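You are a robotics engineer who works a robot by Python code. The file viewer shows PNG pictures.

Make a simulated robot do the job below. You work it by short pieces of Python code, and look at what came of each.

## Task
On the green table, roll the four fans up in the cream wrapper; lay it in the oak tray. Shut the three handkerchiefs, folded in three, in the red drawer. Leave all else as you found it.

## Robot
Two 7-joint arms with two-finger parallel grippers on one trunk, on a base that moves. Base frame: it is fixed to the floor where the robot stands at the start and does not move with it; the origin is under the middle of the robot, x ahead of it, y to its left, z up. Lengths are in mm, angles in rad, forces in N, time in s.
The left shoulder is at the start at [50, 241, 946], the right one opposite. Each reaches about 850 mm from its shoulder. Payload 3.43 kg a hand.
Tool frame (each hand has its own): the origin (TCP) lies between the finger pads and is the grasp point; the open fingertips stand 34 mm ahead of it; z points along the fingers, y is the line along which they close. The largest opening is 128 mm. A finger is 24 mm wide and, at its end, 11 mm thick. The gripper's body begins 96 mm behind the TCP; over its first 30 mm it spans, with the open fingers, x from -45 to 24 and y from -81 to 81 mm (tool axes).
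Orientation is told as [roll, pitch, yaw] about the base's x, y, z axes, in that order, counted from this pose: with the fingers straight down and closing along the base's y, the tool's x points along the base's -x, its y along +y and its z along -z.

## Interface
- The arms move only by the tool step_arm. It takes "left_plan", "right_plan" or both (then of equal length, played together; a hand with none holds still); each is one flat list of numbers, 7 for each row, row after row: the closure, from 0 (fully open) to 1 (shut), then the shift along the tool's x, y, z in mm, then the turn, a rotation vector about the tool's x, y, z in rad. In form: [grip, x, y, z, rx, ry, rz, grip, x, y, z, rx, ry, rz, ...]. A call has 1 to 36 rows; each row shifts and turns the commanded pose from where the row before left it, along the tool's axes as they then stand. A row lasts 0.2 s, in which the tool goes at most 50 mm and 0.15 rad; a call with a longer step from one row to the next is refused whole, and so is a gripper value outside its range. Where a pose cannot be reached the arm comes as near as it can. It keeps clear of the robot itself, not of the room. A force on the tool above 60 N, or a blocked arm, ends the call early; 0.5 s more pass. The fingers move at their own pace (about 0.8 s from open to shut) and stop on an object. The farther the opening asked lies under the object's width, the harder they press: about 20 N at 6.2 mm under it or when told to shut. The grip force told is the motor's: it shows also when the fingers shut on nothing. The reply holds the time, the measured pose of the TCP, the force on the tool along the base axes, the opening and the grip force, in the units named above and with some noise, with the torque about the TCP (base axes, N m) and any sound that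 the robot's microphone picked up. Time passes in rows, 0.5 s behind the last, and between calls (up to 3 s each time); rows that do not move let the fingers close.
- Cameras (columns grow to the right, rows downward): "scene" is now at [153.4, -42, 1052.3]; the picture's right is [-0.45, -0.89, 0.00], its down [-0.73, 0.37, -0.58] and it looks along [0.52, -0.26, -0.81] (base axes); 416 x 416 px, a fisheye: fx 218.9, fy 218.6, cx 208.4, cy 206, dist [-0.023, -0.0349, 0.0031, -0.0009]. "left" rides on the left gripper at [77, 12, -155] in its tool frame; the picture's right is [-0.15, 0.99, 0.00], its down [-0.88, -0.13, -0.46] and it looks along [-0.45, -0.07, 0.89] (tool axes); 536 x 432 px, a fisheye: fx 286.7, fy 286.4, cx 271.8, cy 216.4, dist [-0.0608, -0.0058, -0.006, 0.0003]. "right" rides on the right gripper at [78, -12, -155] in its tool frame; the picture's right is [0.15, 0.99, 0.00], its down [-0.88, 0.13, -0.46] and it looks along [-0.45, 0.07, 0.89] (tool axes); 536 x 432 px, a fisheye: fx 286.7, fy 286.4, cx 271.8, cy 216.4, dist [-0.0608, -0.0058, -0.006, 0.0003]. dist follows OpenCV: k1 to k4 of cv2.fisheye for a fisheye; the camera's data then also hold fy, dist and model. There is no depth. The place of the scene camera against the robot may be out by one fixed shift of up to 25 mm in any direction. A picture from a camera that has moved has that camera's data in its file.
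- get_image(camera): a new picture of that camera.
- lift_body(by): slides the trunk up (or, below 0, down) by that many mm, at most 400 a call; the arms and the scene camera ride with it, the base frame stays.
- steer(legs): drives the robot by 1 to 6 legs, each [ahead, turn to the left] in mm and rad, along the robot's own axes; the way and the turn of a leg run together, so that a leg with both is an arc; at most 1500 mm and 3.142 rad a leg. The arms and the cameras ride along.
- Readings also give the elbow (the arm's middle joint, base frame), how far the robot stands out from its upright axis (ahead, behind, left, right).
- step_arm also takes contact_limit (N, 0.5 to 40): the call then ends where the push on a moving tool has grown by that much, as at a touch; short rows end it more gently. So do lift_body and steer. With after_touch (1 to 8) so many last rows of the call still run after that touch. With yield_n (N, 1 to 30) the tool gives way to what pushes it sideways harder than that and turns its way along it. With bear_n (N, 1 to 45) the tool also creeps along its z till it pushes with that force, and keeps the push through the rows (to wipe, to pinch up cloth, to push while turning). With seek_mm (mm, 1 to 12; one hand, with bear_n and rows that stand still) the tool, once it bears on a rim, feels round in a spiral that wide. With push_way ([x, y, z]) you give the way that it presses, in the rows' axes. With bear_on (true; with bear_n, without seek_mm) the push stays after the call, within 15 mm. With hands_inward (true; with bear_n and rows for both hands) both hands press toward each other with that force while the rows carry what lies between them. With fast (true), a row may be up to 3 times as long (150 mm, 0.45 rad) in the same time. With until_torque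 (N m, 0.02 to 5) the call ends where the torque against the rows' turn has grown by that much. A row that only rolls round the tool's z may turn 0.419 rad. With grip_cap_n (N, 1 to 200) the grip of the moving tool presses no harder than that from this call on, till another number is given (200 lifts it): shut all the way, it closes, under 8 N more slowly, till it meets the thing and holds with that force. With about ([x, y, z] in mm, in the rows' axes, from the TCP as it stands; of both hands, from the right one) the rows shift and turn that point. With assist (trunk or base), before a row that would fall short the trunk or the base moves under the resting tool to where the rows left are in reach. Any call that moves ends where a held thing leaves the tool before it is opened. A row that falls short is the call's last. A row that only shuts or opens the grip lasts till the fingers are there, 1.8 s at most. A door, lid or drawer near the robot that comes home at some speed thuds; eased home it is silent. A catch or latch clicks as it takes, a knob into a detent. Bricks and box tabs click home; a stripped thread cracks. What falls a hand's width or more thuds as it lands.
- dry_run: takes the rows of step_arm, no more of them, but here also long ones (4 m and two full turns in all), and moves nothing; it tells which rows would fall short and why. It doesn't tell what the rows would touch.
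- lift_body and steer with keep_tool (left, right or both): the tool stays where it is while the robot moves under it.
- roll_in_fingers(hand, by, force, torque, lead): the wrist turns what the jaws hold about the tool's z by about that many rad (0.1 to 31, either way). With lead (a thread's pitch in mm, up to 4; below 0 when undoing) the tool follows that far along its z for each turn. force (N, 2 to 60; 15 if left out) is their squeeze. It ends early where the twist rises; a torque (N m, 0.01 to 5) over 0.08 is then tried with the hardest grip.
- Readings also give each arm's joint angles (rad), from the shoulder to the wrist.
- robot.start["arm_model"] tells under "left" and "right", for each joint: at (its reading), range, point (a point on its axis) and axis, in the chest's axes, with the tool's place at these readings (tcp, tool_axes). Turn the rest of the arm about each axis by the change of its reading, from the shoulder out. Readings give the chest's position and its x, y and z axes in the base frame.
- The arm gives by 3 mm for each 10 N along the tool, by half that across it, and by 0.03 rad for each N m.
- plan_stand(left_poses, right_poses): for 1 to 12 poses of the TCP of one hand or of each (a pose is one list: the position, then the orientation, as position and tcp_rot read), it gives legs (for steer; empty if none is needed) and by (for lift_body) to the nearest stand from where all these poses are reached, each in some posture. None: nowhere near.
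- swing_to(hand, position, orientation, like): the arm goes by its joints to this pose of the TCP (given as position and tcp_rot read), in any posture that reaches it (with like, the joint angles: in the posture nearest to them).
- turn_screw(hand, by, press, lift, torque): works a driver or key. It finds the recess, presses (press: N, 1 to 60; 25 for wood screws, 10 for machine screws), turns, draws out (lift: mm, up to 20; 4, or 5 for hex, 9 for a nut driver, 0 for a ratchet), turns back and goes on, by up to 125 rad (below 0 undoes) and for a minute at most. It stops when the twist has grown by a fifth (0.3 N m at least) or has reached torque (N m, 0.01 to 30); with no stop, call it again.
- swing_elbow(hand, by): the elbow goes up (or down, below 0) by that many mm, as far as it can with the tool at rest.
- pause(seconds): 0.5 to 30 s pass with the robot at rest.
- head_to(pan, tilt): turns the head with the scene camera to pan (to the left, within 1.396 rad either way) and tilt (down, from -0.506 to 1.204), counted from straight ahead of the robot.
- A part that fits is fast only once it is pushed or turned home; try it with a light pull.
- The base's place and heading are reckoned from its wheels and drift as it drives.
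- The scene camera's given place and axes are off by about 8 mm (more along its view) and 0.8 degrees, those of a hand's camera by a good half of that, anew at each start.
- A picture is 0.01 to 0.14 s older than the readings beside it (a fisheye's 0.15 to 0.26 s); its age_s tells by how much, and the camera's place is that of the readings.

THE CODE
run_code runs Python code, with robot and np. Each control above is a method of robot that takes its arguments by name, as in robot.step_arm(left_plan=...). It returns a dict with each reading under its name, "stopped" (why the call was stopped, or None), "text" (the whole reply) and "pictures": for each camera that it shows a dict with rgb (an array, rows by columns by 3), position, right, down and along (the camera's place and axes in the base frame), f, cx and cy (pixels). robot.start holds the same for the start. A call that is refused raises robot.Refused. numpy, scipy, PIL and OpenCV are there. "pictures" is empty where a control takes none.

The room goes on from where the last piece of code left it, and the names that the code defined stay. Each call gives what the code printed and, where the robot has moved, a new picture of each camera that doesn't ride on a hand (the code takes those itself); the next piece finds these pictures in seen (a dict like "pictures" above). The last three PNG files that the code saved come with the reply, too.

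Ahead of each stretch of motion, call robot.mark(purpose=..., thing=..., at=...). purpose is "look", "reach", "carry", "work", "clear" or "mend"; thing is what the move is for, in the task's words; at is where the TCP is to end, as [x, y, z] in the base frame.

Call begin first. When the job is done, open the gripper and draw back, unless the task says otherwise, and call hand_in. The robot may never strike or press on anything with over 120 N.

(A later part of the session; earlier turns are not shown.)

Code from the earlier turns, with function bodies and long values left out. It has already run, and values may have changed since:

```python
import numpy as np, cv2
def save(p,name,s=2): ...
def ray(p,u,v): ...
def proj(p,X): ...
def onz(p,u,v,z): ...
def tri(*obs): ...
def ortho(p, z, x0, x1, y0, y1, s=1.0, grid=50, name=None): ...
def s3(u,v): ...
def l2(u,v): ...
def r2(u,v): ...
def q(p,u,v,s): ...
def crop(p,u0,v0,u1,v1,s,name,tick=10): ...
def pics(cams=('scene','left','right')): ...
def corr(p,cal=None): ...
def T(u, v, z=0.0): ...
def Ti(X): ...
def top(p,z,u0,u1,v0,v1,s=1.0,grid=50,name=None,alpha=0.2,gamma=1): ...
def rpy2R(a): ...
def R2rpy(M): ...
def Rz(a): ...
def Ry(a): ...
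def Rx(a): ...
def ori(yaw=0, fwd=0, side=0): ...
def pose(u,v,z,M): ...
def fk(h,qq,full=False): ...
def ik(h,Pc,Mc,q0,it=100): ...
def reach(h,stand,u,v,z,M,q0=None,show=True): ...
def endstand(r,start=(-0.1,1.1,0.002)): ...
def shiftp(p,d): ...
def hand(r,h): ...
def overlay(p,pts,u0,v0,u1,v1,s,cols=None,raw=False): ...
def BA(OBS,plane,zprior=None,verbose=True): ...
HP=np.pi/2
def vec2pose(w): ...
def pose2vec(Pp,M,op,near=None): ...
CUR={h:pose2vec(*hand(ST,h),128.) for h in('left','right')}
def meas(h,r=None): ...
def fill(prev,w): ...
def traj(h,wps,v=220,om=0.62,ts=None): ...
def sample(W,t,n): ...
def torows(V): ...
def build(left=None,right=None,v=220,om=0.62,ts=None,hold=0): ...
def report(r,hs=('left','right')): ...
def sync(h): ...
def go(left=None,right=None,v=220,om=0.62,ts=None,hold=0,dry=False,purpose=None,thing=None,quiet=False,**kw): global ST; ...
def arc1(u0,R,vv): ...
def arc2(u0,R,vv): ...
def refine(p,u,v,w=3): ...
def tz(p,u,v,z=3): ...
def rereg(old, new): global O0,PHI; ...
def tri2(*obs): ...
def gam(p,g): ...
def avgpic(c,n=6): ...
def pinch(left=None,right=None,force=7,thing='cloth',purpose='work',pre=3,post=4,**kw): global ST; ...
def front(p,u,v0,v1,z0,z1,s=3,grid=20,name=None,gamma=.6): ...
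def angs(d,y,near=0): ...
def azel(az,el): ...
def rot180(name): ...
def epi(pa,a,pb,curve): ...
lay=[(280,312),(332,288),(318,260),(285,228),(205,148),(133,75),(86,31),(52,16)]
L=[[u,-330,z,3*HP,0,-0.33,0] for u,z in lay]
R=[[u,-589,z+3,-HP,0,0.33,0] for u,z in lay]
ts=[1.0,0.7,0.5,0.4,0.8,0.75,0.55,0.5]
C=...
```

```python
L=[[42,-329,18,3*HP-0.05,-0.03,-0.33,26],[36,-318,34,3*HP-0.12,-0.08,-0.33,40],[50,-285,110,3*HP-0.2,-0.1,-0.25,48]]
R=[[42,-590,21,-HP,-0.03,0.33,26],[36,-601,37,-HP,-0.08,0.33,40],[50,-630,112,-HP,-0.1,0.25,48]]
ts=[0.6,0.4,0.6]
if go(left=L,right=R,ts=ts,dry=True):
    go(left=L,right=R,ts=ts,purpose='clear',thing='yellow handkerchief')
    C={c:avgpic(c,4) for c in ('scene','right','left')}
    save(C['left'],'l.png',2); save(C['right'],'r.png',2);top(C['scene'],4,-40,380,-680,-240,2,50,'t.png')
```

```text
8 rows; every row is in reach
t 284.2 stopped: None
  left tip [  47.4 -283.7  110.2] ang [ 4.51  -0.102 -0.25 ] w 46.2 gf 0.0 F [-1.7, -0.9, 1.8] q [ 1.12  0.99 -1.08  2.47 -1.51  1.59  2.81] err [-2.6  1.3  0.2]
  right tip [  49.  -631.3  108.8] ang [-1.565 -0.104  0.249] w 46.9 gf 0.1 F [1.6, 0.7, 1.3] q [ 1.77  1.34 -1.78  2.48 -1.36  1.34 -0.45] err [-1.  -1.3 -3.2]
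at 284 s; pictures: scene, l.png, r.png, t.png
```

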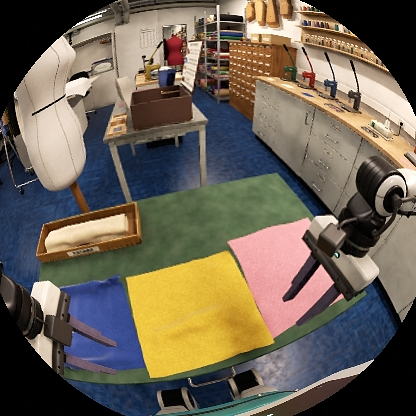

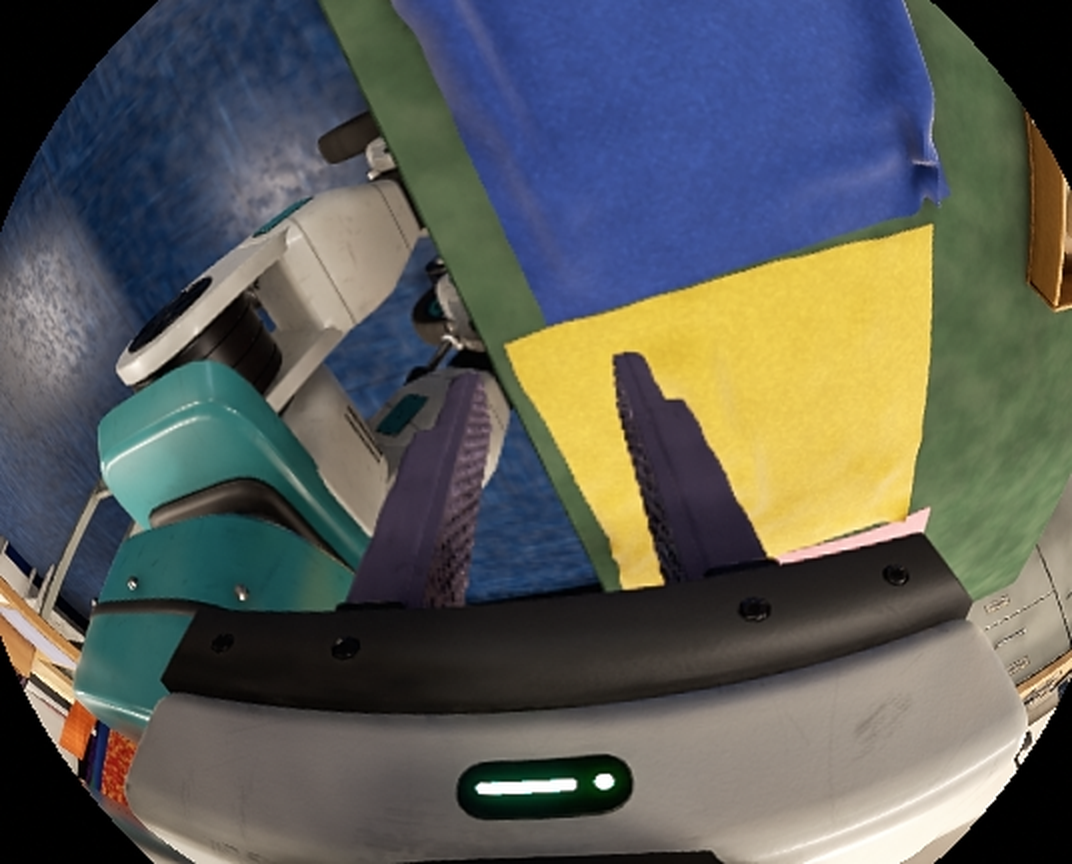

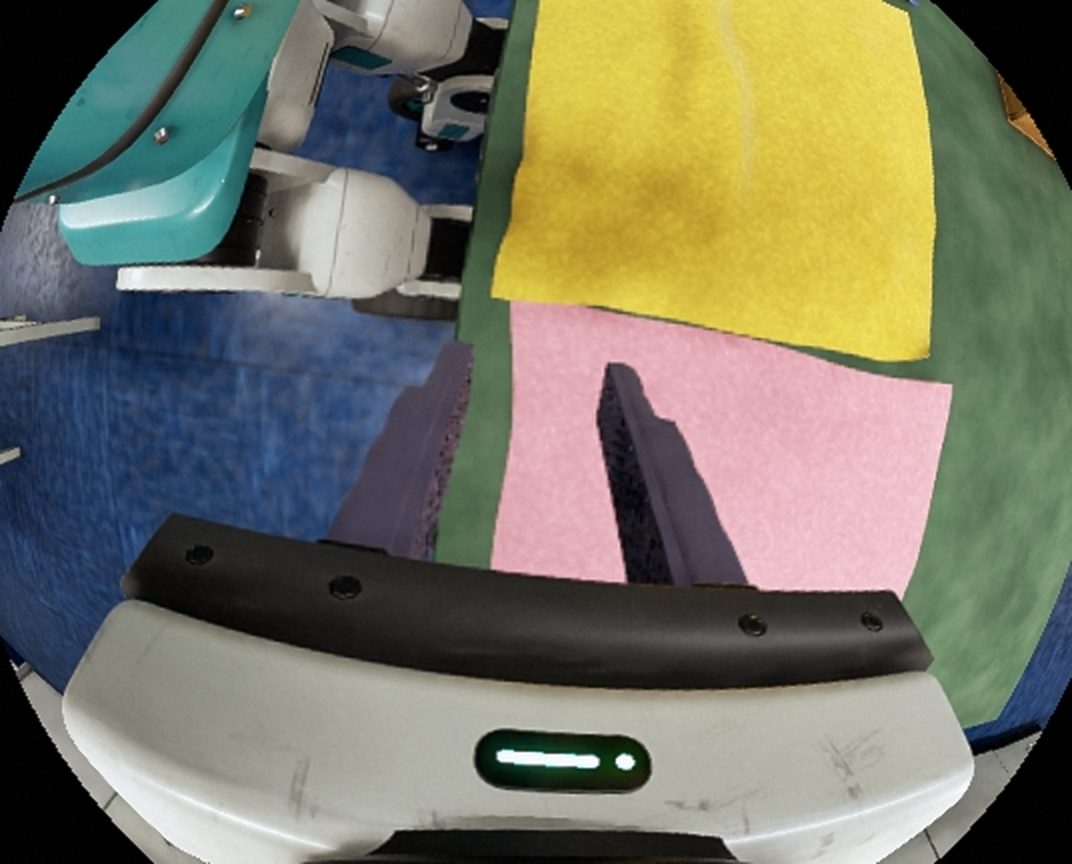

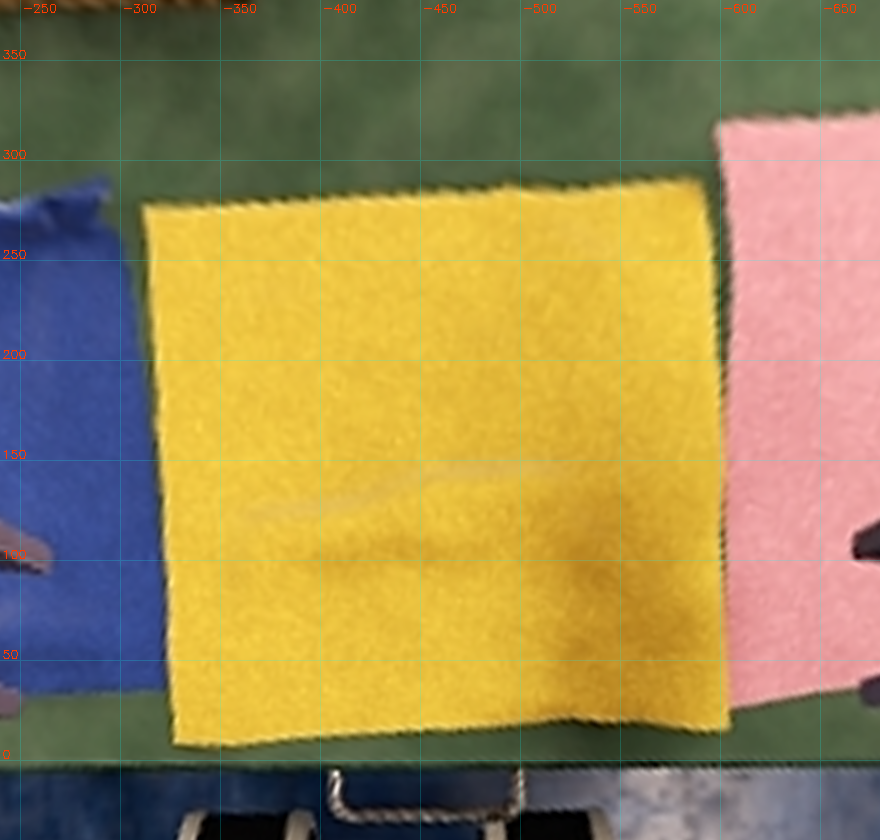

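```python
for vb in (-429,-460):
  for ub in (-420,-450):
    print('stand',ub,vb)
    for hd in (-0.25,-0.35):
        a=reach('left',(ub,vb,hd,1147),125,-625,4,ori(3*HP,0,0),show=False); b=reach('right',(ub,vb,hd,1147),128,-858,4,ori(-HP,0,0),show=False)
        print('  pink',hd,'L err %.1f %.3f'%a[1:],a[0].round(2),'R err %.1f %.3f'%b[1:],b[0].round(2))
    for hd in (0.25,0.35):
        a=reach('left',(ub,vb,hd,1147),115,-62,4,ori(3*HP,0,0),show=False); b=reach('right',(ub,vb,hd,1147),115,-290,4,ori(-HP,0,0),show=False)
        print('  blue',hd,'L err %.1f %.3f'%a[1:],a[0].round(2),'R err %.1f %.3f'%b[1:],b[0].round(2))
crop(C['scene'],140,360,280,416,7,'s.png')
crop(C['right'],20,0,260,170,4,'r.png')
```

```text
stand -420 -429
  pink -0.25 L err 14.2 0.019 [ 1.33 -0.38 -1.77  0.05 -1.49  1.35  2.32] R err 0.0 0.000 [ 1.4   0.29 -1.76  0.47 -1.43  1.31 -1.64]
  pink -0.35 L err 0.0 0.000 [ 1.44 -0.14 -1.93  0.6  -1.36  1.27  2.65] R err 14.0 0.010 [ 1.4   0.15 -1.78  0.39 -1.42  1.31 -1.68]
  blue 0.25 L err 0.0 0.000 [ 1.46  0.36 -1.86  0.83 -1.42  1.26  1.78] R err 0.0 0.000 [ 1.43 -0.04 -1.82  0.84 -1.51  1.29 -0.43]
  blue 0.35 L err 0.0 0.000 [ 1.42  0.13 -1.84  0.55 -1.4   1.29  1.64] R err 0.0 0.000 [ 1.45  0.14 -1.84  1.03 -1.53  1.27 -0.32]
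stand -450 -429
  pink -0.25 L err 41.3 0.053 [ 1.38 -0.26 -1.81  0.38 -1.45  1.32  2.5 ] R err 18.9 0.011 [ 1.39  0.22 -1.76  0.36 -1.41  1.32 -1.69]
  pink -0.35 L err 4.4 0.005 [ 1.35 -0.36 -1.78  0.05 -1.45  1.35  2.33] R err 41.1 0.023 [ 1.39  0.12 -1.74  0.35 -1.44  1.31 -1.68]
  blue 0.25 L err 0.0 0.000 [ 1.41  0.18 -1.83  0.46 -1.38  1.3   1.6 ] R err 0.0 0.000 [ 1.4  -0.13 -1.8   0.58 -1.49  1.32 -0.6 ]
  blue 0.35 L err 15.4 0.008 [ 1.39  0.03 -1.75  0.35 -1.46  1.33  1.55] R err 0.0 0.000 [ 1.43  0.09 -1.82  0.85 -1.5   1.29 -0.45]
stand -420 -460
  pink -0.25 L err 0.0 0.000 [ 1.43 -0.21 -1.93  0.56 -1.36  1.28  2.58] R err 0.0 0.000 [ 1.41  0.31 -1.78  0.61 -1.45  1.3  -1.52]
  pink -0.35 L err 0.0 0.000 [ 1.48  0.01 -1.94  0.83 -1.38  1.24  2.73] R err 6.4 0.006 [ 1.36 -0.08 -1.75  0.05 -1.41  1.35 -1.82]
  blue 0.25 L err 0.0 0.000 [ 1.45  0.38 -1.85  0.76 -1.41  1.26  1.69] R err 0.0 0.000 [ 1.4  -0.19 -1.81  0.62 -1.49  1.31 -0.51]
  blue 0.35 L err 0.0 0.000 [ 1.4   0.11 -1.82  0.41 -1.39  1.31  1.52] R err 0.0 0.000 [ 1.43  0.02 -1.82  0.87 -1.51  1.29 -0.36]
stand -450 -460
  pink -0.25 L err 10.7 0.008 [ 1.34 -0.38 -1.92  0.05 -1.32  1.35  2.28] R err 11.1 0.007 [ 1.39  0.18 -1.76  0.36 -1.42  1.32 -1.64]
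  pink -0.35 L err 0.0 0.000 [ 1.44 -0.07 -1.92  0.58 -1.36  1.28  2.56] R err 33.4 0.018 [ 1.39  0.07 -1.74  0.35 -1.45  1.32 -1.64]
  blue 0.25 L err 0.0 0.000 [ 1.39  0.14 -1.81  0.27 -1.37  1.33  1.45] R err 3.7 0.003 [ 1.34 -0.38 -1.83  0.06 -1.41  1.35 -0.83]
  blue 0.35 L err 21.8 0.012 [ 1.39  0.08 -1.74  0.35 -1.45  1.32  1.5 ] R err 0.0 0.000 [ 1.41 -0.05 -1.81  0.64 -1.48  1.31 -0.52]
at 284 s; pictures: s.png, r.png
```

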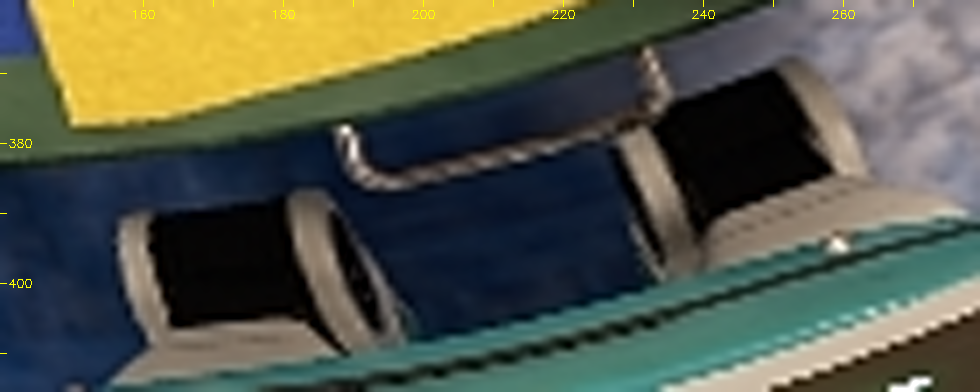

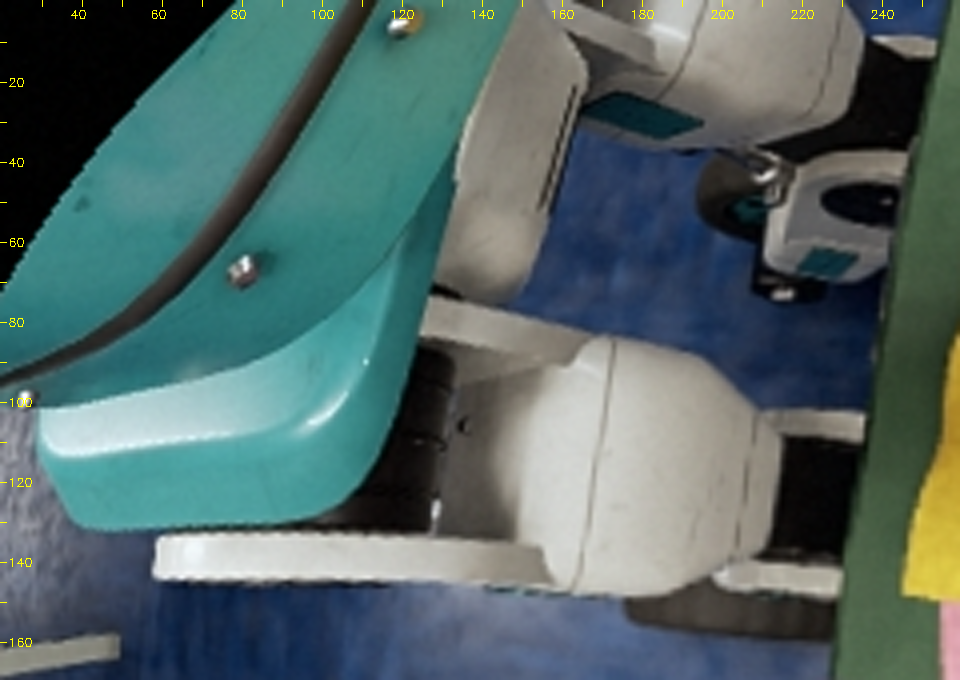

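```python
S,Lp,Rp=C['scene'],C['left'],C['right']
print('knee boundary inner',tri2((S,240,392),(Rp,214,109)),'outer',tri2((S,259,385),(Rp,212,139)))
def onv(p,px,py,v):
    a=tz(p,px,py,0);b=tz(p,px,py,-300);t=(v-a[1])/(b[1]-a[1]);return (a+(b-a)*t).round(0)
crop(Lp,40,50,240,290,4,'l.png')
for name,a in [('left thigh seam inner top',(192,36)),('seam2',(222,30))]: pass
print('cam L',Ti(np.array(Lp['position'])),'cam R',Ti(np.array(Rp['position'])))
for v in (-540,-560,-580): print(v,[onv(Rp,*a,v).tolist() for a in [(58,138),(155,140),(163,147),(203,140),(232,144)]])
for v in (-320,-300,-280): print(v,[onv(Lp,*a,v).tolist() for a in [(60,185),(143,115),(152,100),(197,92)]])
```

```text
knee boundary inner (array([-107.3, -524.4, -271.4]), [4.2, 4.2]) outer (array([-105.1, -590.2, -278.6]), [2.4, 2.4])
cam L [  91.1843281  -165.47455089  271.77602711] cam R [  57.45894004 -602.57661929  312.57602711]
-540 [[10475.0, -540.0, 9663.0], [9616.0, -540.0, 18945.0], [1118.0, -540.0, 2549.0], [-1655.0, -540.0, -5139.0], [-1498.0, -540.0, -7281.0]]
-560 [[7144.0, -560.0, 6673.0], [6560.0, -560.0, 12987.0], [779.0, -560.0, 1834.0], [-1107.0, -560.0, -3395.0], [-1000.0, -560.0, -4853.0]]
-580 [[3813.0, -580.0, 3683.0], [3503.0, -580.0, 7028.0], [441.0, -580.0, 1119.0], [-559.0, -580.0, -1652.0], [-502.0, -580.0, -2424.0]]
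-320 [[-698.0, -320.0, -308.0], [-444.0, -320.0, -587.0], [-517.0, -320.0, -825.0], [-212.0, -320.0, -541.0]]
-300 [[-598.0, -300.0, -234.0], [-376.0, -300.0, -477.0], [-439.0, -300.0, -685.0], [-173.0, -300.0, -438.0]]
-280 [[-497.0, -280.0, -160.0], [-308.0, -280.0, -368.0], [-362.0, -280.0, -545.0], [-135.0, -280.0, -334.0]]
at 284 s; pictures: l.png
```

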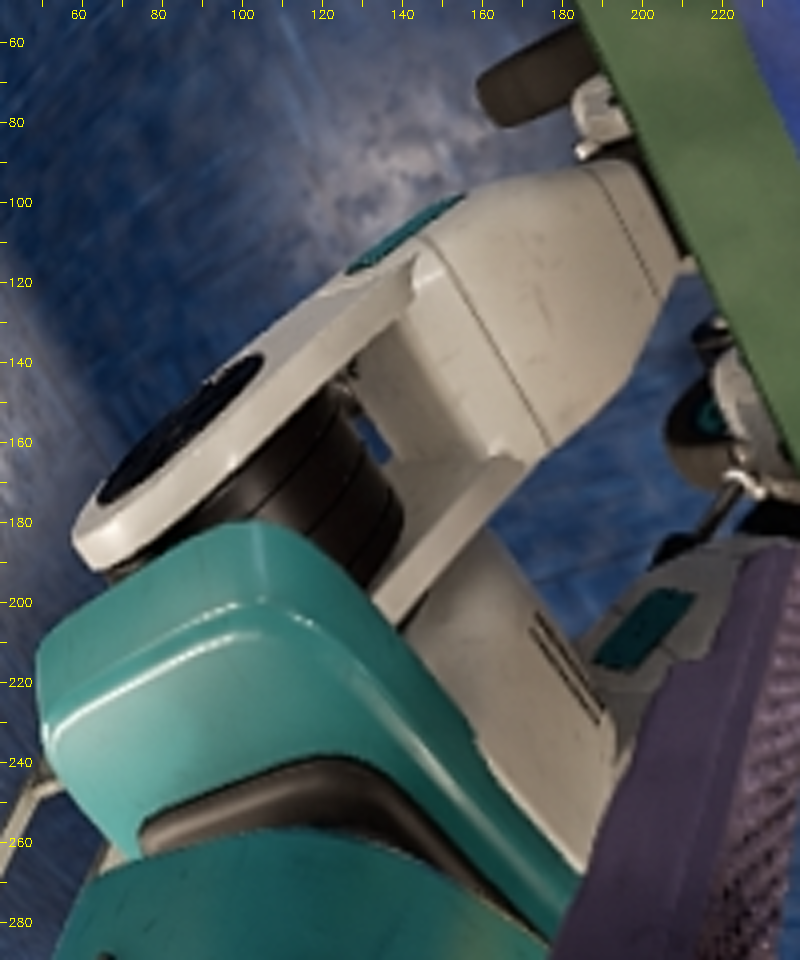

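```python
# landmarks in the present, trusted frame
Sx=avgpic('scene',8)
LM0={}
for k,a in dict(y_nl=(149.5,378),y_nr=(274.5,343),y_fl=(126,277),p_fl=(227,241),p_fr=(308,217.5),t_fr=(277.5,173)).items():
    q=refine(Sx,*a); LM0[k]=tz(Sx,*q,4); print(k,q,LM0[k].round(1))
robot.mark(purpose='reach',thing='red drawer',at=[float(x) for x in T(-137,-590,109)])
ST=robot.steer(legs=[[-228,0.25]]); sync('left');sync('right'); report(ST)
ST=robot.head_to(pan=-0.25,tilt=0.85)
C={c:avgpic(c,6) for c in ('scene','right','left')}
save(C['scene'],'s.png',2); save(C['right'],'r.png',2); save(C['left'],'l.png',2)
print(ST['text'][-330:])
```

```text
y_nl [150.05049 377.50757] [   8.3 -327.3    4. ]
y_nr [274.13824 341.87762] [  15.9 -604.4    4. ]
y_fl [125.22197 277.28427] [ 276.2 -311.1    4. ]
p_fl [226.5391  241.61375] [ 316.7 -597.2    4. ]
p_fr [307.07834 216.85983] [ 324.  -880.8    4. ]
t_fr [276.50095 172.20346] [ 574.1 -904.8    4. ]
t 286.1 stopped: None
  left tip [-218.9 -253.   109.6] ang [ 4.776 -0.035 -0.268] w 46.2 gf 0.0 F [-1.6, -1.3, 4.1] q [ 1.11  0.99 -1.08  2.47 -1.51  1.59  2.8 ] err [0. 0. 0.]
  right tip [-129.5 -588.7  108.6] ang [-1.306 -0.164  0.214] w 46.9 gf 0.0 F [0.9, 1.5, 1.2] q [ 1.76  1.34 -1.78  2.48 -1.36  1.34 -0.45] err [0. 0. 0.]
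1, 1.339, -0.447]
right_elbow: [194.0, -637.0, 1161.0]
trunk travel left (down, up): [-318.0, 83.0]
robot x, y, heading: [-7.4, -122.0, 0.116]
stands out: [340.0, 280.0, 560.0, 600.0]
chest position: [-6.6, -118.1, 1147.0]
chest axes: [[0.9936, 0.1128, 0.0], [-0.1128, 0.9936, 0.0], [0.0, 0.0, 1.0]]
head pan, tilt: [-0.25, 0.852]
at 287 s; pictures: scene, s.png, r.png, l.png
```

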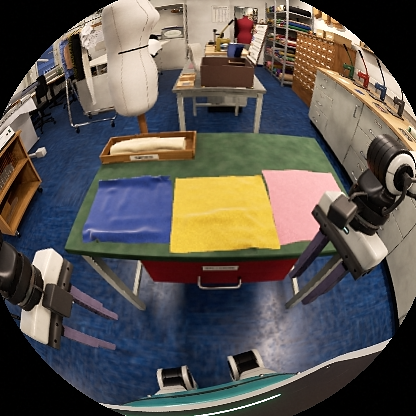

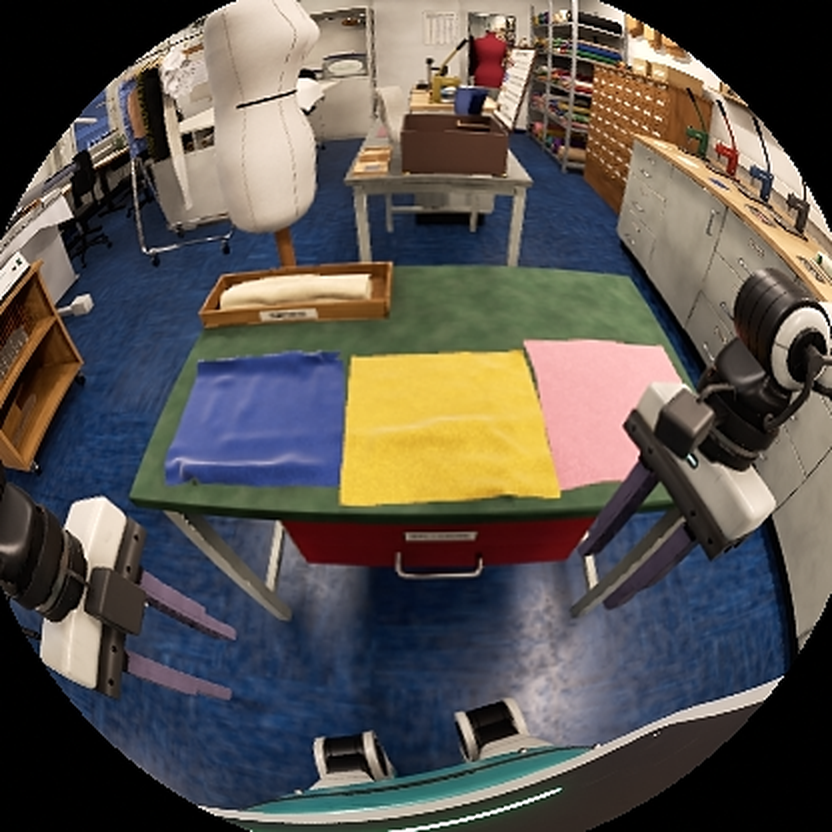

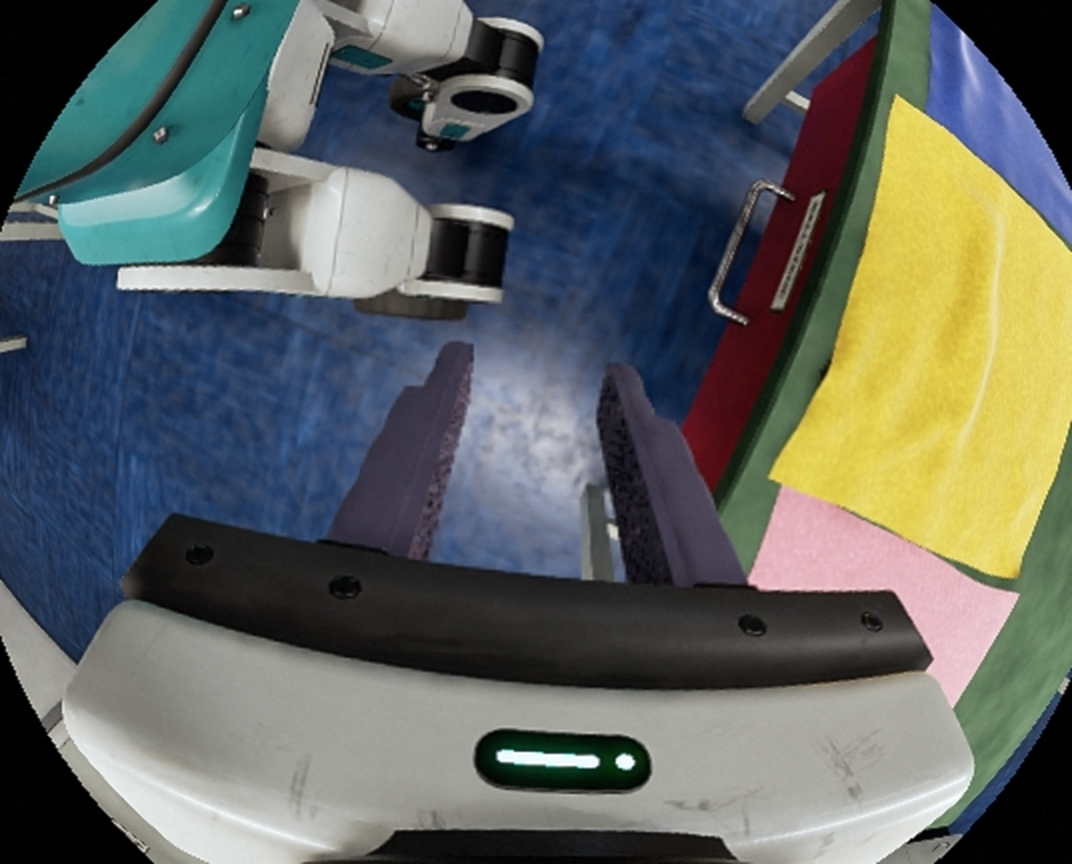

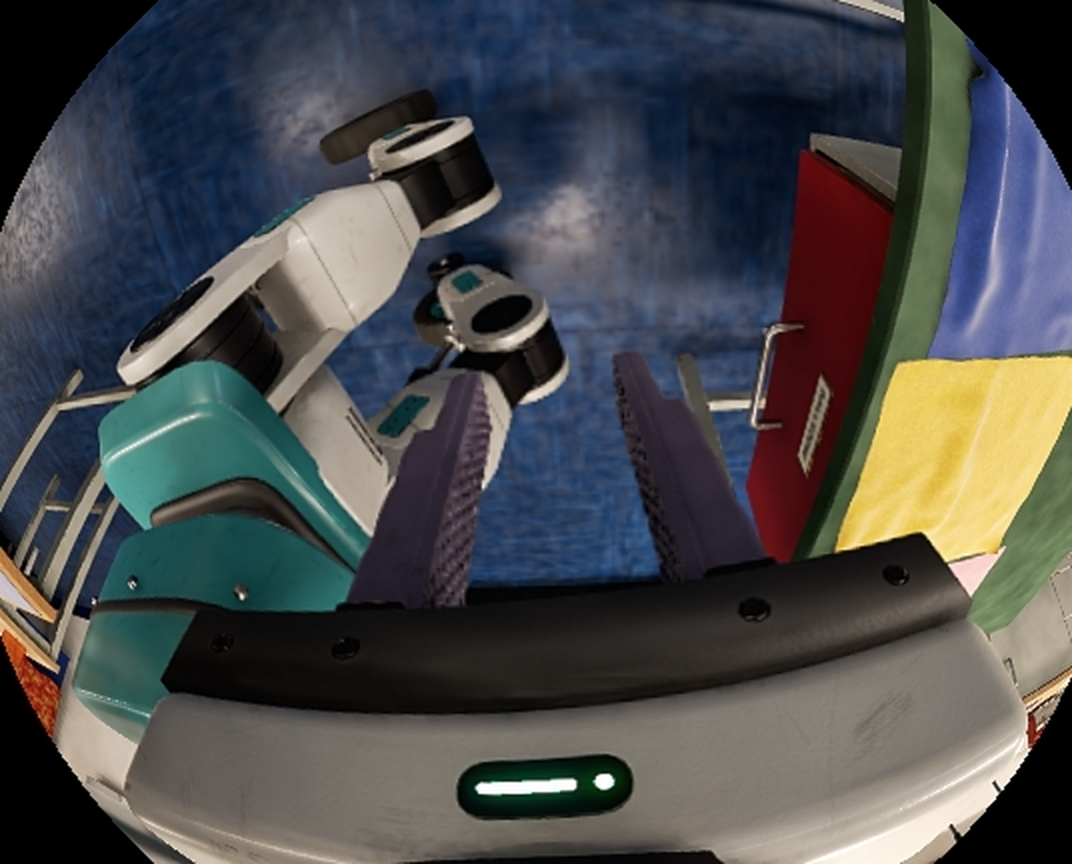

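```python
S,Lp,Rp=C['scene'],C['left'],C['right']
def lm(p,keys,w=2):
    out={}
    for k in keys:
        g=proj(corr(p),T(*LM0[k])); q=refine(p,*g,w); out[k]=tz(p,*q,4); print(k,np.round(g,1),q.round(1),out[k].round(1),(out[k]-LM0[k]).round(1))
    return out
print('scene');a=lm(S,['y_nl','y_nr','y_fl','p_fl','t_fr'],3)
print('right');b=lm(Rp,['y_nl','y_nr','p_fl'],4)
print('left');c=lm(Lp,['y_nl'],4)
crop(Rp,345,75,425,175,9,'r.png'); crop(Lp,360,140,430,245,9,'l.png'); crop(S,130,240,310,300,6,'s.png')
```

```text
scene
y_nl [172.4 250.5] [169.9 251.6] [   5.  -321.4    4. ] [-3.4  5.9  0. ]
y_nr [282.8 247.6] [282.8 247.6] [  15.9 -604.4    4. ] [-0.  0.  0.]
y_fl [177.5 177. ] [175.4 177.6] [ 273.6 -304.5    4. ] [-2.6  6.6  0. ]
p_fl [263.3 170. ] [260.8 170.5] [ 313.3 -587.8    4. ] [-3.3  9.3  0. ]
t_fr [316.2 137.8] [314.3 138. ] [ 569.5 -892.6    4. ] [-4.7 12.2  0. ]
right
y_nl [449.6  49.5] [447.6  46.5] [   4.3 -324.8    4. ] [-4.   2.6  0. ]
y_nr [384.5 242.8] [384.5 242.8] [  16.  -604.4    4. ] [ 0. -0.  0.]
p_fl [509.3 298.7] [509.4 296.5] [ 312.7 -593.6    4. ] [-4.   3.5  0. ]
left
y_nl [449.3 185.4] [449.3 185.4] [   8.3 -327.3    4. ] [-0. -0.  0.]
at 287 s; pictures: r.png, l.png, s.png
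```

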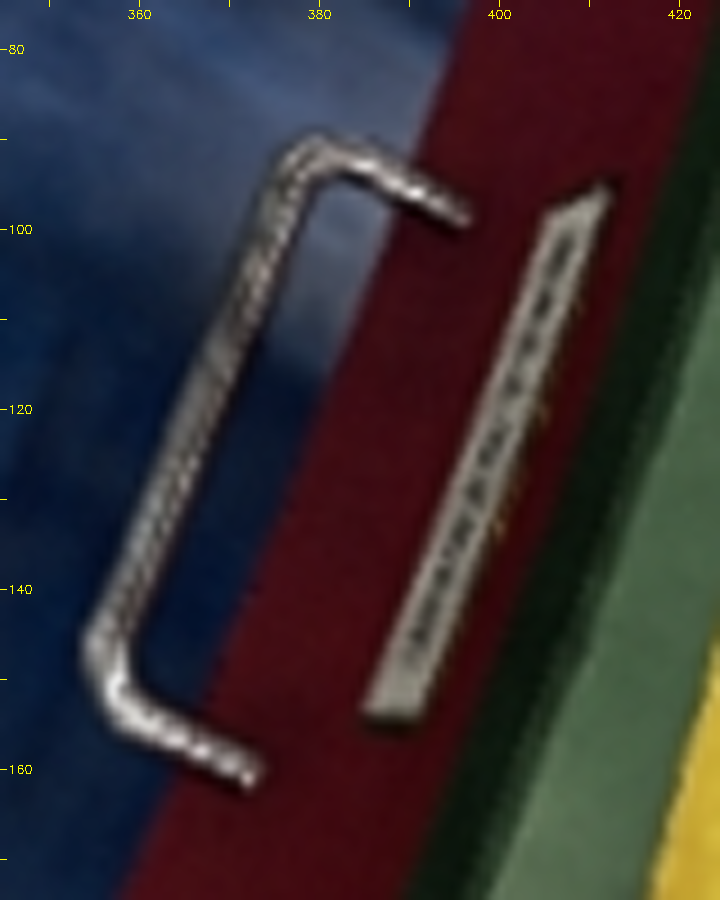

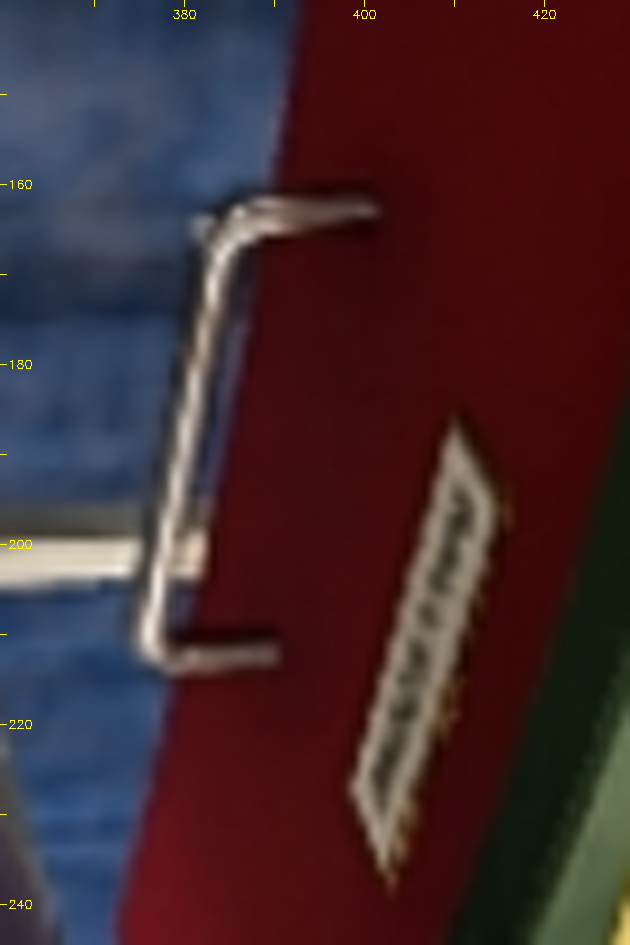

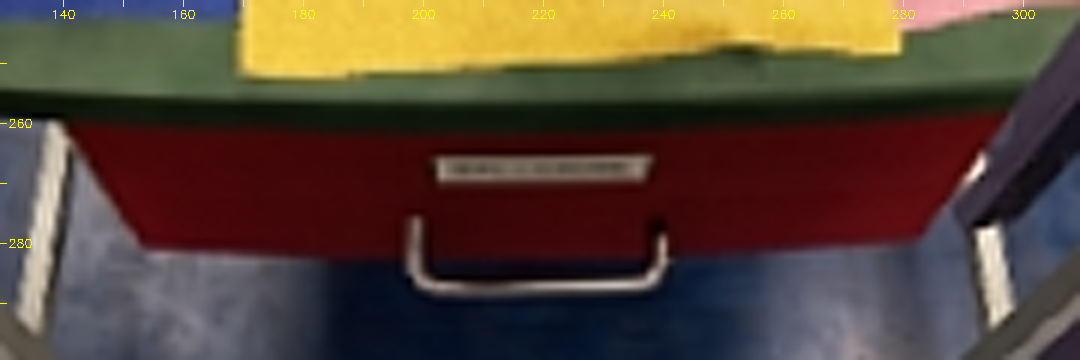

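```python
old=[LM0[k] for k in('y_nl','p_fl')]; rereg(old,[o+np.array([-4,3.5,0]) for o in old])
print('post L',tri2((Rp,396.5,99),(Lp,401,163)),'post R',tri2((Rp,373,161),(Lp,390,212)))
print('bend L',tri2((Rp,378,90),(Lp,384.5,163)),'bend R',tri2((Rp,354,152),(Lp,376,212.5)))
print('bend L',tri2((Rp,378,90),(S,198.5,287.5)),'bend R',tri2((Rp,354,152),(S,239.5,287)))
print('front BL',tri2((Lp,400.5,75),(S,153,281)))
print('knee',tri2((Rp,251,145),(Lp,283,185)),tri2((Rp,271,18),(Lp,250,95)))
print(CUR)
print(ST['chest position'] if 'chest position' in ST else [k for k in ST])
```

```text
dphi -8.326672684688674e-17 dO [-3.42983078  4.06032768]
res [[0.0, -0.0], [0.0, -0.0]]
post L (array([   4.7, -393.2, -146.6]), [0.1, 0.1]) post R (array([   6.1, -513.4, -146.8]), [0.5, 0.5])
bend L (array([ -29.7, -394.5, -147.9]), [1.4, 1.4]) bend R (array([ -27.5, -513.8, -147.6]), [1.5, 1.5])
bend L (array([ -26.8, -389.4, -160.5]), [1.9, 1.9]) bend R (array([ -25.9, -512.4, -157.2]), [1.4, 1.4])
front BL (array([   0.4, -236.7, -190.9]), [0.2, 0.2])
knee (array([-214.8, -576.4, -338. ]), [2.6, 2.6]) (array([-270.4, -294.9, -244.9]), [4.9, 4.9])
{'left': array([-215.37348348, -256.67251891,  109.51071202,    4.77575892,   -0.03540644,   -0.26804657,   48.        ]), 'right': array([-125.99670635, -592.36715503,  108.40124193,   -1.3055269 ,   -0.16406572,    0.21448953,   48.        ])}
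[-6.6, -118.1, 1147.0]
at 287 s; pictures: none, as the robot has not moved
```

```python
def hb(ub,vb,yaw,fw,sd=0,op=30,dep=12):
    d=np.array([np.sin(fw)*np.cos(sd),np.sin(sd),-np.cos(fw)*np.cos(sd)]); p=np.array([ub,vb,-147])+d*dep
    return [*p,yaw,fw,sd,op]
for h,vb,yaw in (('left',-430,3*HP),('right',-478,-HP)):
    print('==',h)
    for end,fe in ((230,0.15),(260,0.12),(260,0.0)):
        wp=[hb(-28.5,vb,yaw,0.95,dep=-50),hb(-28.5,vb,yaw,0.95),hb(-28.5-end*.5,vb,yaw,0.6),hb(-28.5-end,vb,yaw,fe)]
        print(end,fe,end=' '); go(**{h:wp},dry=True,v=300,om=1.0)
```

```text
== left
230 0.15 19 rows; left hand would fall short: row 2, 3, 4, 5, 6, 7, 8, 9, 17, 18, 19 (row 2: joint 4 at its end (1 is at the shoulder); short by 22.0 mm and 0.087 rad; no clear posture reaches the last pose from here; it does with the base -100.0 mm ahead and 0.0 to the left; with assist the robot looks for a place from which the rows are in reach)
260 0.12 20 rows; left hand would fall short: row 2, 3, 4, 5, 6, 7, 8, 9, 17, 18, 19, 20 (row 2: joint 4 at its end (1 is at the shoulder); short by 21.0 mm and 0.087 rad; no clear posture reaches the last pose from here; it does with the base -100.0 mm ahead and 0.0 to the left; with assist the robot looks for a place from which the rows are in reach)
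260 0.0 21 rows; left hand would fall short: row 2, 3, 4, 5, 6, 7, 8, 9, 17, 18, 19, 20, 21 (row 2: joint 4 at its end (1 is at the shoulder); short by 22.0 mm and 0.087 rad; no clear posture reaches the last pose from here; it does with the base -100.0 mm ahead and 0.0 to the left; with assist the robot looks for a place from which the rows are in reach)
== right
230 0.15 20 rows; right hand would fall short: row 2, 3, 4, 5, 6, 7, 8, 9, 10, 11 (row 2: joint 4 at its end (1 is at the shoulder); short by 18.0 mm and 0.105 rad; no clear posture reaches the last pose from here; it does with the base -100.0 mm ahead and 0.0 to the left; with assist the robot looks for a place from which the rows are in reach)
260 0.12 21 rows; right hand would fall short: row 2, 3, 4, 5, 6, 7, 8, 9, 10, 11 (row 2: joint 4 at its end (1 is at the shoulder); short by 19.0 mm and 0.105 rad; no clear posture reaches the last pose from here; it does with the base -100.0 mm ahead and 0.0 to the left; with assist the robot looks for a place from which the rows are in reach)
260 0.0 22 rows; right hand would fall short: row 2, 3, 4, 5, 6, 7, 8, 9, 10, 11 (row 2: joint 4 at its end (1 is at the shoulder); short by 18.0 mm and 0.105 rad; no clear posture reaches the last pose from here; it does with the base -100.0 mm ahead and 0.0 to the left; with assist the robot looks for a place from which the rows are in reach)
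at 287 s; pictures: scene
```

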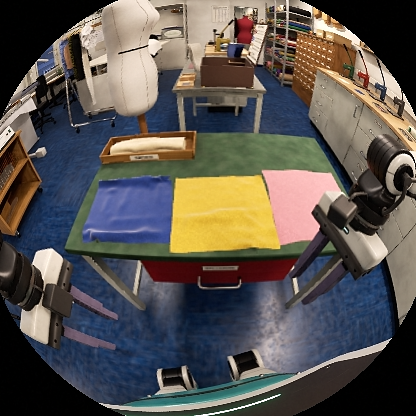

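```python
vb=-478
for fg in (0.9,0.75):
  for mid in ([-112,-535,-30,-HP+0.1,0.12,0.15,36],):
    wp=[mid,hb(-28.5,vb,-HP,fg,dep=-35),hb(-28.5,vb,-HP,fg),hb(-28.5-130,vb,-HP,0.45),hb(-28.5-260,vb,-HP,0.12)]
    print(fg,end=' '); go(right=wp,dry=True,v=260,om=0.7)
b=Ti(np.array(ST['chest position']));print(b)
for w in wp: reach('right',(b[0],b[1],0.258,1147),*w[:3],ori(*w[3:6]))
```

```text
0.9 20 rows; right hand would fall short: row 8, 9, 10, 11, 18, 19, 20 (row 8: the arm would meet the robot's body; short by 11.0 mm and 0.087 rad; no clear posture reaches the last pose from here; it does with the base -100.0 mm ahead and 0.0 to the left; with assist the robot looks for a place from which the rows are in reach)
0.75 19 rows; right hand would fall short: row 16, 17, 18, 19 (row 16: the arm would meet the robot's body; short by 13.0 mm and 0.035 rad; no clear posture reaches the last pose from here; it does with the base -100.0 mm ahead and 0.0 to the left; with assist the robot looks for a place from which the rows are in reach)
[-429.17952843 -458.79616147  369.87602711]
right (-112, -535, -30) q [ 1.35  0.84 -2.08  2.36 -2.37  1.14  0.31] err 0.0 0.000
right (np.float64(-52.35735660081669), np.float64(-478.0), np.float64(-121.39088958941628)) q [ 1.16  0.16 -2.41  1.88 -2.84  1.58  1.  ] err 0.0 0.000
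right (np.float64(-20.32033487971999), np.float64(-478.0), np.float64(-155.78026642648584)) q [ 1.16  0.14 -2.46  1.72 -2.84  1.42  1.01] err 0.0 0.000
right (np.float64(-153.28041359066523), np.float64(-478.0), np.float64(-157.80536522823212)) q [ 0.99  0.22 -2.28  1.93 -2.79  1.5   0.9 ] err 0.0 0.000
right (np.float64(-287.063453512533), np.float64(-478.0), np.float64(-158.9137036302464)) q [ 0.91  0.13 -2.3   2.03 -2.62  1.41  1.  ] err 0.0 0.000
at 287 s; pictures: scene
```

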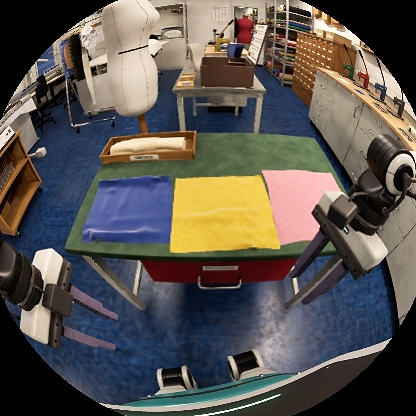

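```python
vb=-485
for fg,sd in ((0.7,0.0),(0.65,0.15)):
  for end,fe in ((230,0.05),(250,0.05),(270,0.0)):
    wp=[[-112,-540,-30,-HP+0.1,0.12,0.15,36],hb(-28.5,vb,-HP,fg,sd,dep=-35),hb(-28.5,vb,-HP,fg,sd),hb(-28.5-100,vb,-HP,0.25,0),hb(-28.5-end,vb,-HP,fe,0)]
    print(fg,sd,end,end=' '); go(right=wp,dry=True,v=200,om=0.7)
```

```text
0.7 0.0 230 20 rows; right hand would fall short: row 19, 20 (row 19: the arm would meet the robot's body; short by 17.0 mm and 0.017 rad; no clear posture reaches the last pose from here; it does with the base -100.0 mm ahead and 0.0 to the left; it does with the tool turned by [0.07, 0.524, 0.0] rad about the base axes; with assist the robot looks for a place from which the rows are in reach)
0.7 0.0 250 21 rows; right hand would fall short: row 19, 20, 21 (row 19: the arm would meet the robot's body; short by 12.0 mm and 0.017 rad; no clear posture reaches the last pose from here; it does with the base -100.0 mm ahead and 0.0 to the left; with assist the robot looks for a place from which the rows are in reach)
0.7 0.0 270 21 rows; right hand would fall short: row 19, 20, 21 (row 19: the arm would meet the robot's body; short by 27.0 mm and 0.035 rad; no clear posture reaches the last pose from here; it does with the base -100.0 mm ahead and 0.0 to the left; with assist the robot looks for a place from which the rows are in reach)
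0.65 0.15 230 19 rows; right hand would fall short: row 9, 11, 17, 18, 19 (row 9: joint 3, 5 at its end (1 is at the shoulder); short by 9.0 mm and 0.035 rad; no clear posture reaches the last pose from here; it does with the base -100.0 mm ahead and 0.0 to the left; it does with the tool turned by [0.07, 0.524, 0.0] rad about the base axes; with assist the robot looks for a place from which the rows are in reach)
0.65 0.15 250 20 rows; right hand would fall short: row 9, 11, 17, 18, 19, 20 (row 9: joint 3, 5 at its end (1 is at the shoulder); short by 8.0 mm and 0.035 rad; no clear posture reaches the last pose from here; it does with the base -100.0 mm ahead and 0.0 to the left; with assist the robot looks for a place from which the rows are in reach)
0.65 0.15 270 20 rows; right hand would fall short: row 9, 11, 17, 18, 19, 20 (row 9: joint 3, 5 at its end (1 is at the shoulder); short by 9.0 mm and 0.035 rad; no clear posture reaches the last pose from here; it does with the base -100.0 mm ahead and 0.0 to the left; with assist the robot looks for a place from which the rows are in reach)
at 287 s; pictures: scene
```

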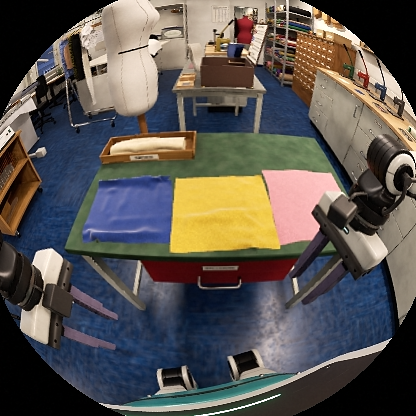

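```python
vb=-482
wp=[[-112,-540,-30,-HP+0.1,0.12,0.15,34],hb(-28.5,vb,-HP,0.7,0,28,dep=-28)]
go(right=wp,v=200,om=0.7,purpose='reach',thing='red drawer')
D={c:avgpic(c,5) for c in ('scene','right')}
save(gam(D['right'],0.7),'r.png',2); crop(D['scene'],170,240,290,310,8,'s.png')
for X in [(-28.5,-400,-147),(-28.5,-482,-147),(-28.5,-508,-147),(5,-393.2,-146.6),(5,-513.4,-146.6)]: print(X,proj(corr(D['right']),T(*X)).round(1))
```

```text
t 289.8 stopped: None
  right tip [ -46.2 -481.6 -125.8] ang [-1.569  0.703  0.002] w 28.9 gf 0.0 F [-0.2, -0.3, 0.4] q [ 1.13  0.26 -2.3   2.   -2.86  1.64  0.91] err [ 0.3  0.4 -0.2]
(-28.5, -400, -147) [283.9  78.6]
(-28.5, -482, -147) [268.  178.3]
(-28.5, -508, -147) [263.7 206.9]
(5, -393.2, -146.6) [314.7  76.6]
(5, -513.4, -146.6) [290.9 205.8]
at 290 s; pictures: scene, r.png, s.png
```

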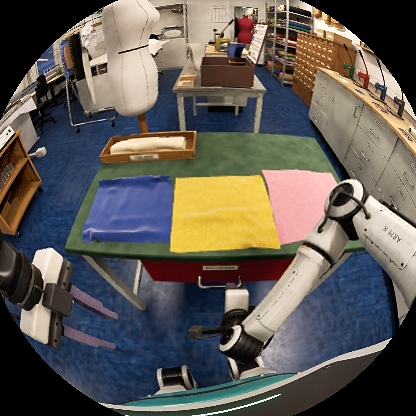

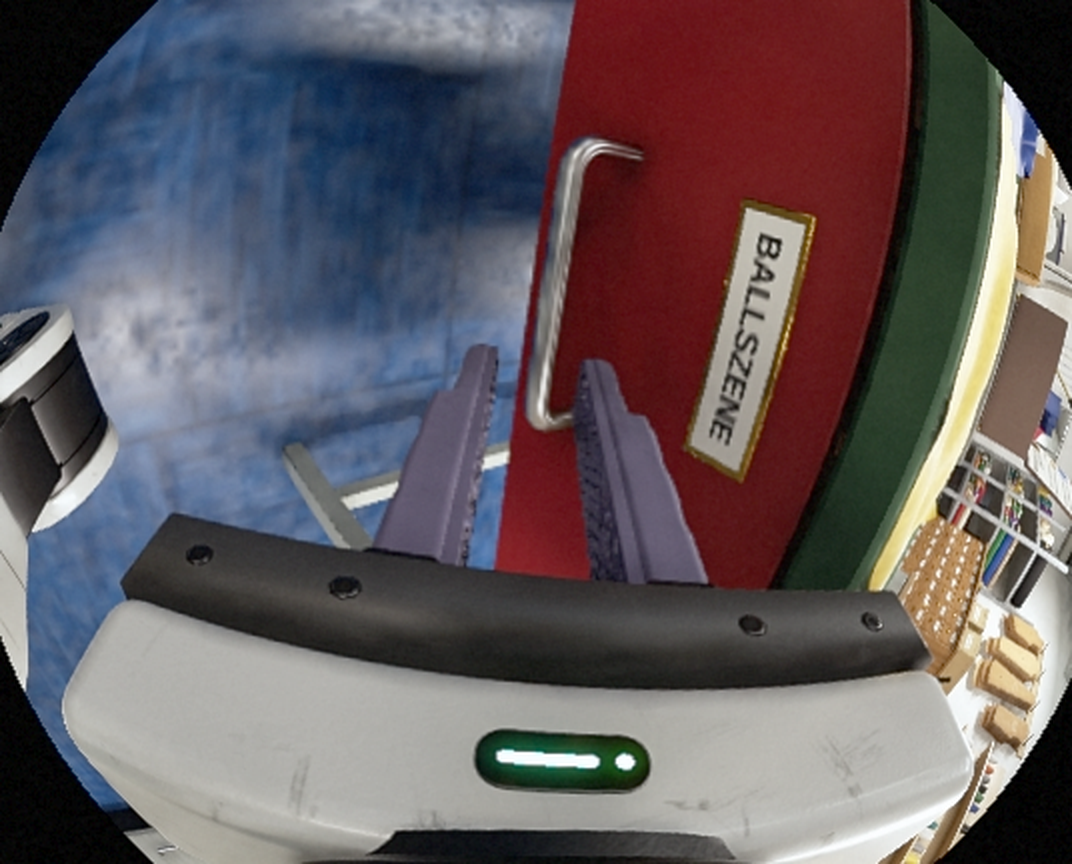

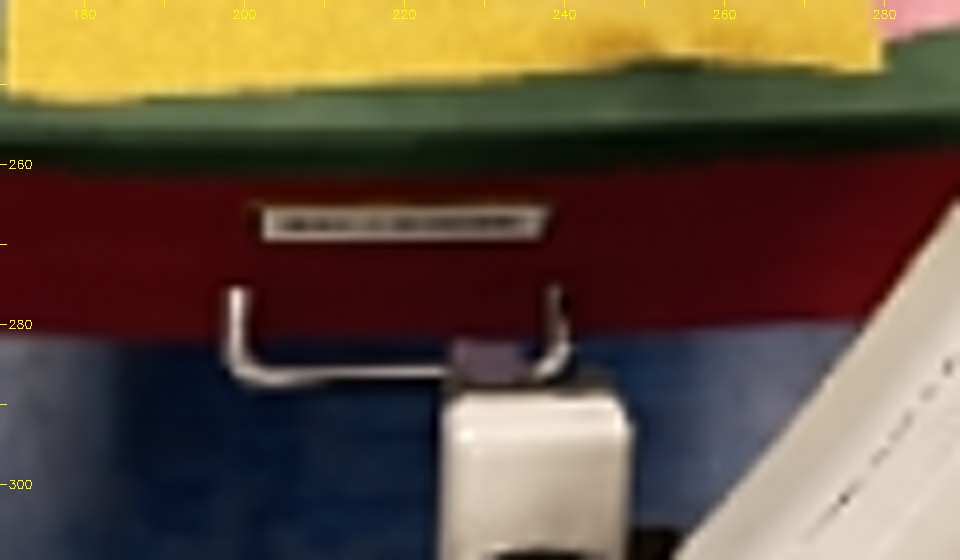

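```python
R2=D['right']
print('post L',tri2((Rp,396.5,99),(Lp,401,163),(R2,321,78)))
print('bendL',tri2((Rp,378,90),(Lp,384.5,163),(R2,290,71)))
def onu(p,px,py,u):
    a=tz(p,px,py,0);b=tz(p,px,py,-300);t=(u-a[0])/(b[0]-a[0]);return (a+(b-a)*t).round(1)
print('panel top',onu(R2,452,100,7),onu(R2,432,190,7),'table underside',onu(R2,459,100,0),onu(R2,439,190,0))
print('bar',[onu(R2,272.5,178,u) for u in(-29,-27,-25)])
```

```text
post L (array([   4.6, -393.2, -142.8]), [1.6, 2.2, 2.7])
bendL (array([ -29.6, -393.9, -144.4]), [2.9, 1.5, 2.7])
panel top [   7.  -384.8  -30.8] [   7.  -447.1  -28.7] table underside [   0.  -383.9  -24.4] [   0.  -443.3  -22.5]
bar [array([ -29. , -479.6, -141.3]), array([ -27. , -480.6, -143.4]), array([ -25. , -481.6, -145.5])]
at 290 s; pictures: none, as the robot has not moved
```

```python
def hb(ub,vb,yaw,fw,sd=0,op=30,dep=11):
    d=np.array([np.sin(fw)*np.cos(sd),np.sin(sd),-np.cos(fw)*np.cos(sd)]); p=np.array([ub,vb,-143.5])+d*dep
    return [*p,yaw,fw,sd,op]
go(right=[hb(-28,vb,-HP,0.7,0,28)],v=90,purpose='reach',thing='red drawer')
go(right=[[None]*6+[0]],ts=[0.2],hold=3,purpose='work',thing='red drawer')
if ST['right_gripper_width']>3:
    for end in (215,205,195,185):
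        wp=[hb(-28-30,vb,-HP,0.58,0,0),hb(-28-110,vb,-HP,0.28,0,0),hb(-28-end,vb,-HP,0.03,0,0)]
        if go(right=wp,dry=True,ts=[0.6,0.8,1.0]): break
    print(end)
    go(right=wp,ts=[0.6,0.8,1.0],purpose='work',thing='red drawer')
    print(ST['text'][:200])
D={c:avgpic(c,5) for c in ('scene','right','left')}
save(gam(D['right'],0.7),'r.png',2); save(gam(D['left'],0.7),'l.png',2); save(D['scene'],'s.png',2)
```

```text
t 290.9 stopped: None
  right tip [ -21.2 -481.9 -152.2] ang [-1.569  0.702  0.002] w 28.9 gf 0.0 F [-0.9, 0.4, 2.7] q [ 1.14  0.25 -2.34  1.88 -2.86  1.52  0.91] err [-0.3  0.1 -0.3]
t 292.2 stopped: None
  right tip [ -19.6 -482.  -151. ] ang [-1.559  0.707  0.001] w 9.9 gf 19.7 F [2.1, 1.3, 4.2] q [ 1.15  0.25 -2.34  1.88 -2.87  1.52  0.9 ] err [ 1.3 -0.   0.9]
12 rows; right hand would fall short: row 12 (row 12: the arm would meet the robot's body; short by 11.0 mm and 0.017 rad; no clear posture reaches the last pose from here; it does with the base -100.0 mm ahead and 0.0 to the left; it does with the tool turned by [0.035, 0.262, 0.0] rad about the base axes; with assist the robot looks for a place from which the rows are in reach)
12 rows; every row is in reach
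205
t 295.3 stopped: None
  right tip [-230.3 -483.8 -153. ] ang [-1.554  0.04  -0.006] w 9.9 gf 20.2 F [5.2, -4.4, 8.7] q [ 1.09  0.3  -2.2   2.14 -2.43  1.3   0.81] err [ 2.4 -1.8  1.5]
time: 295.3
left_position: [237.6, 58.2, 919.4]
left_tcp_rot: [-0.054, -0.265, -1.646]
left_ft_force: [-2.2, 0.2, 3.5]
left_torque: [0.1, -0.25, 0.0]
left_gripper_width: 46.2
left_finger_force: 0.1
le
at 295 s; pictures: scene, r.png, l.png, s.png
```

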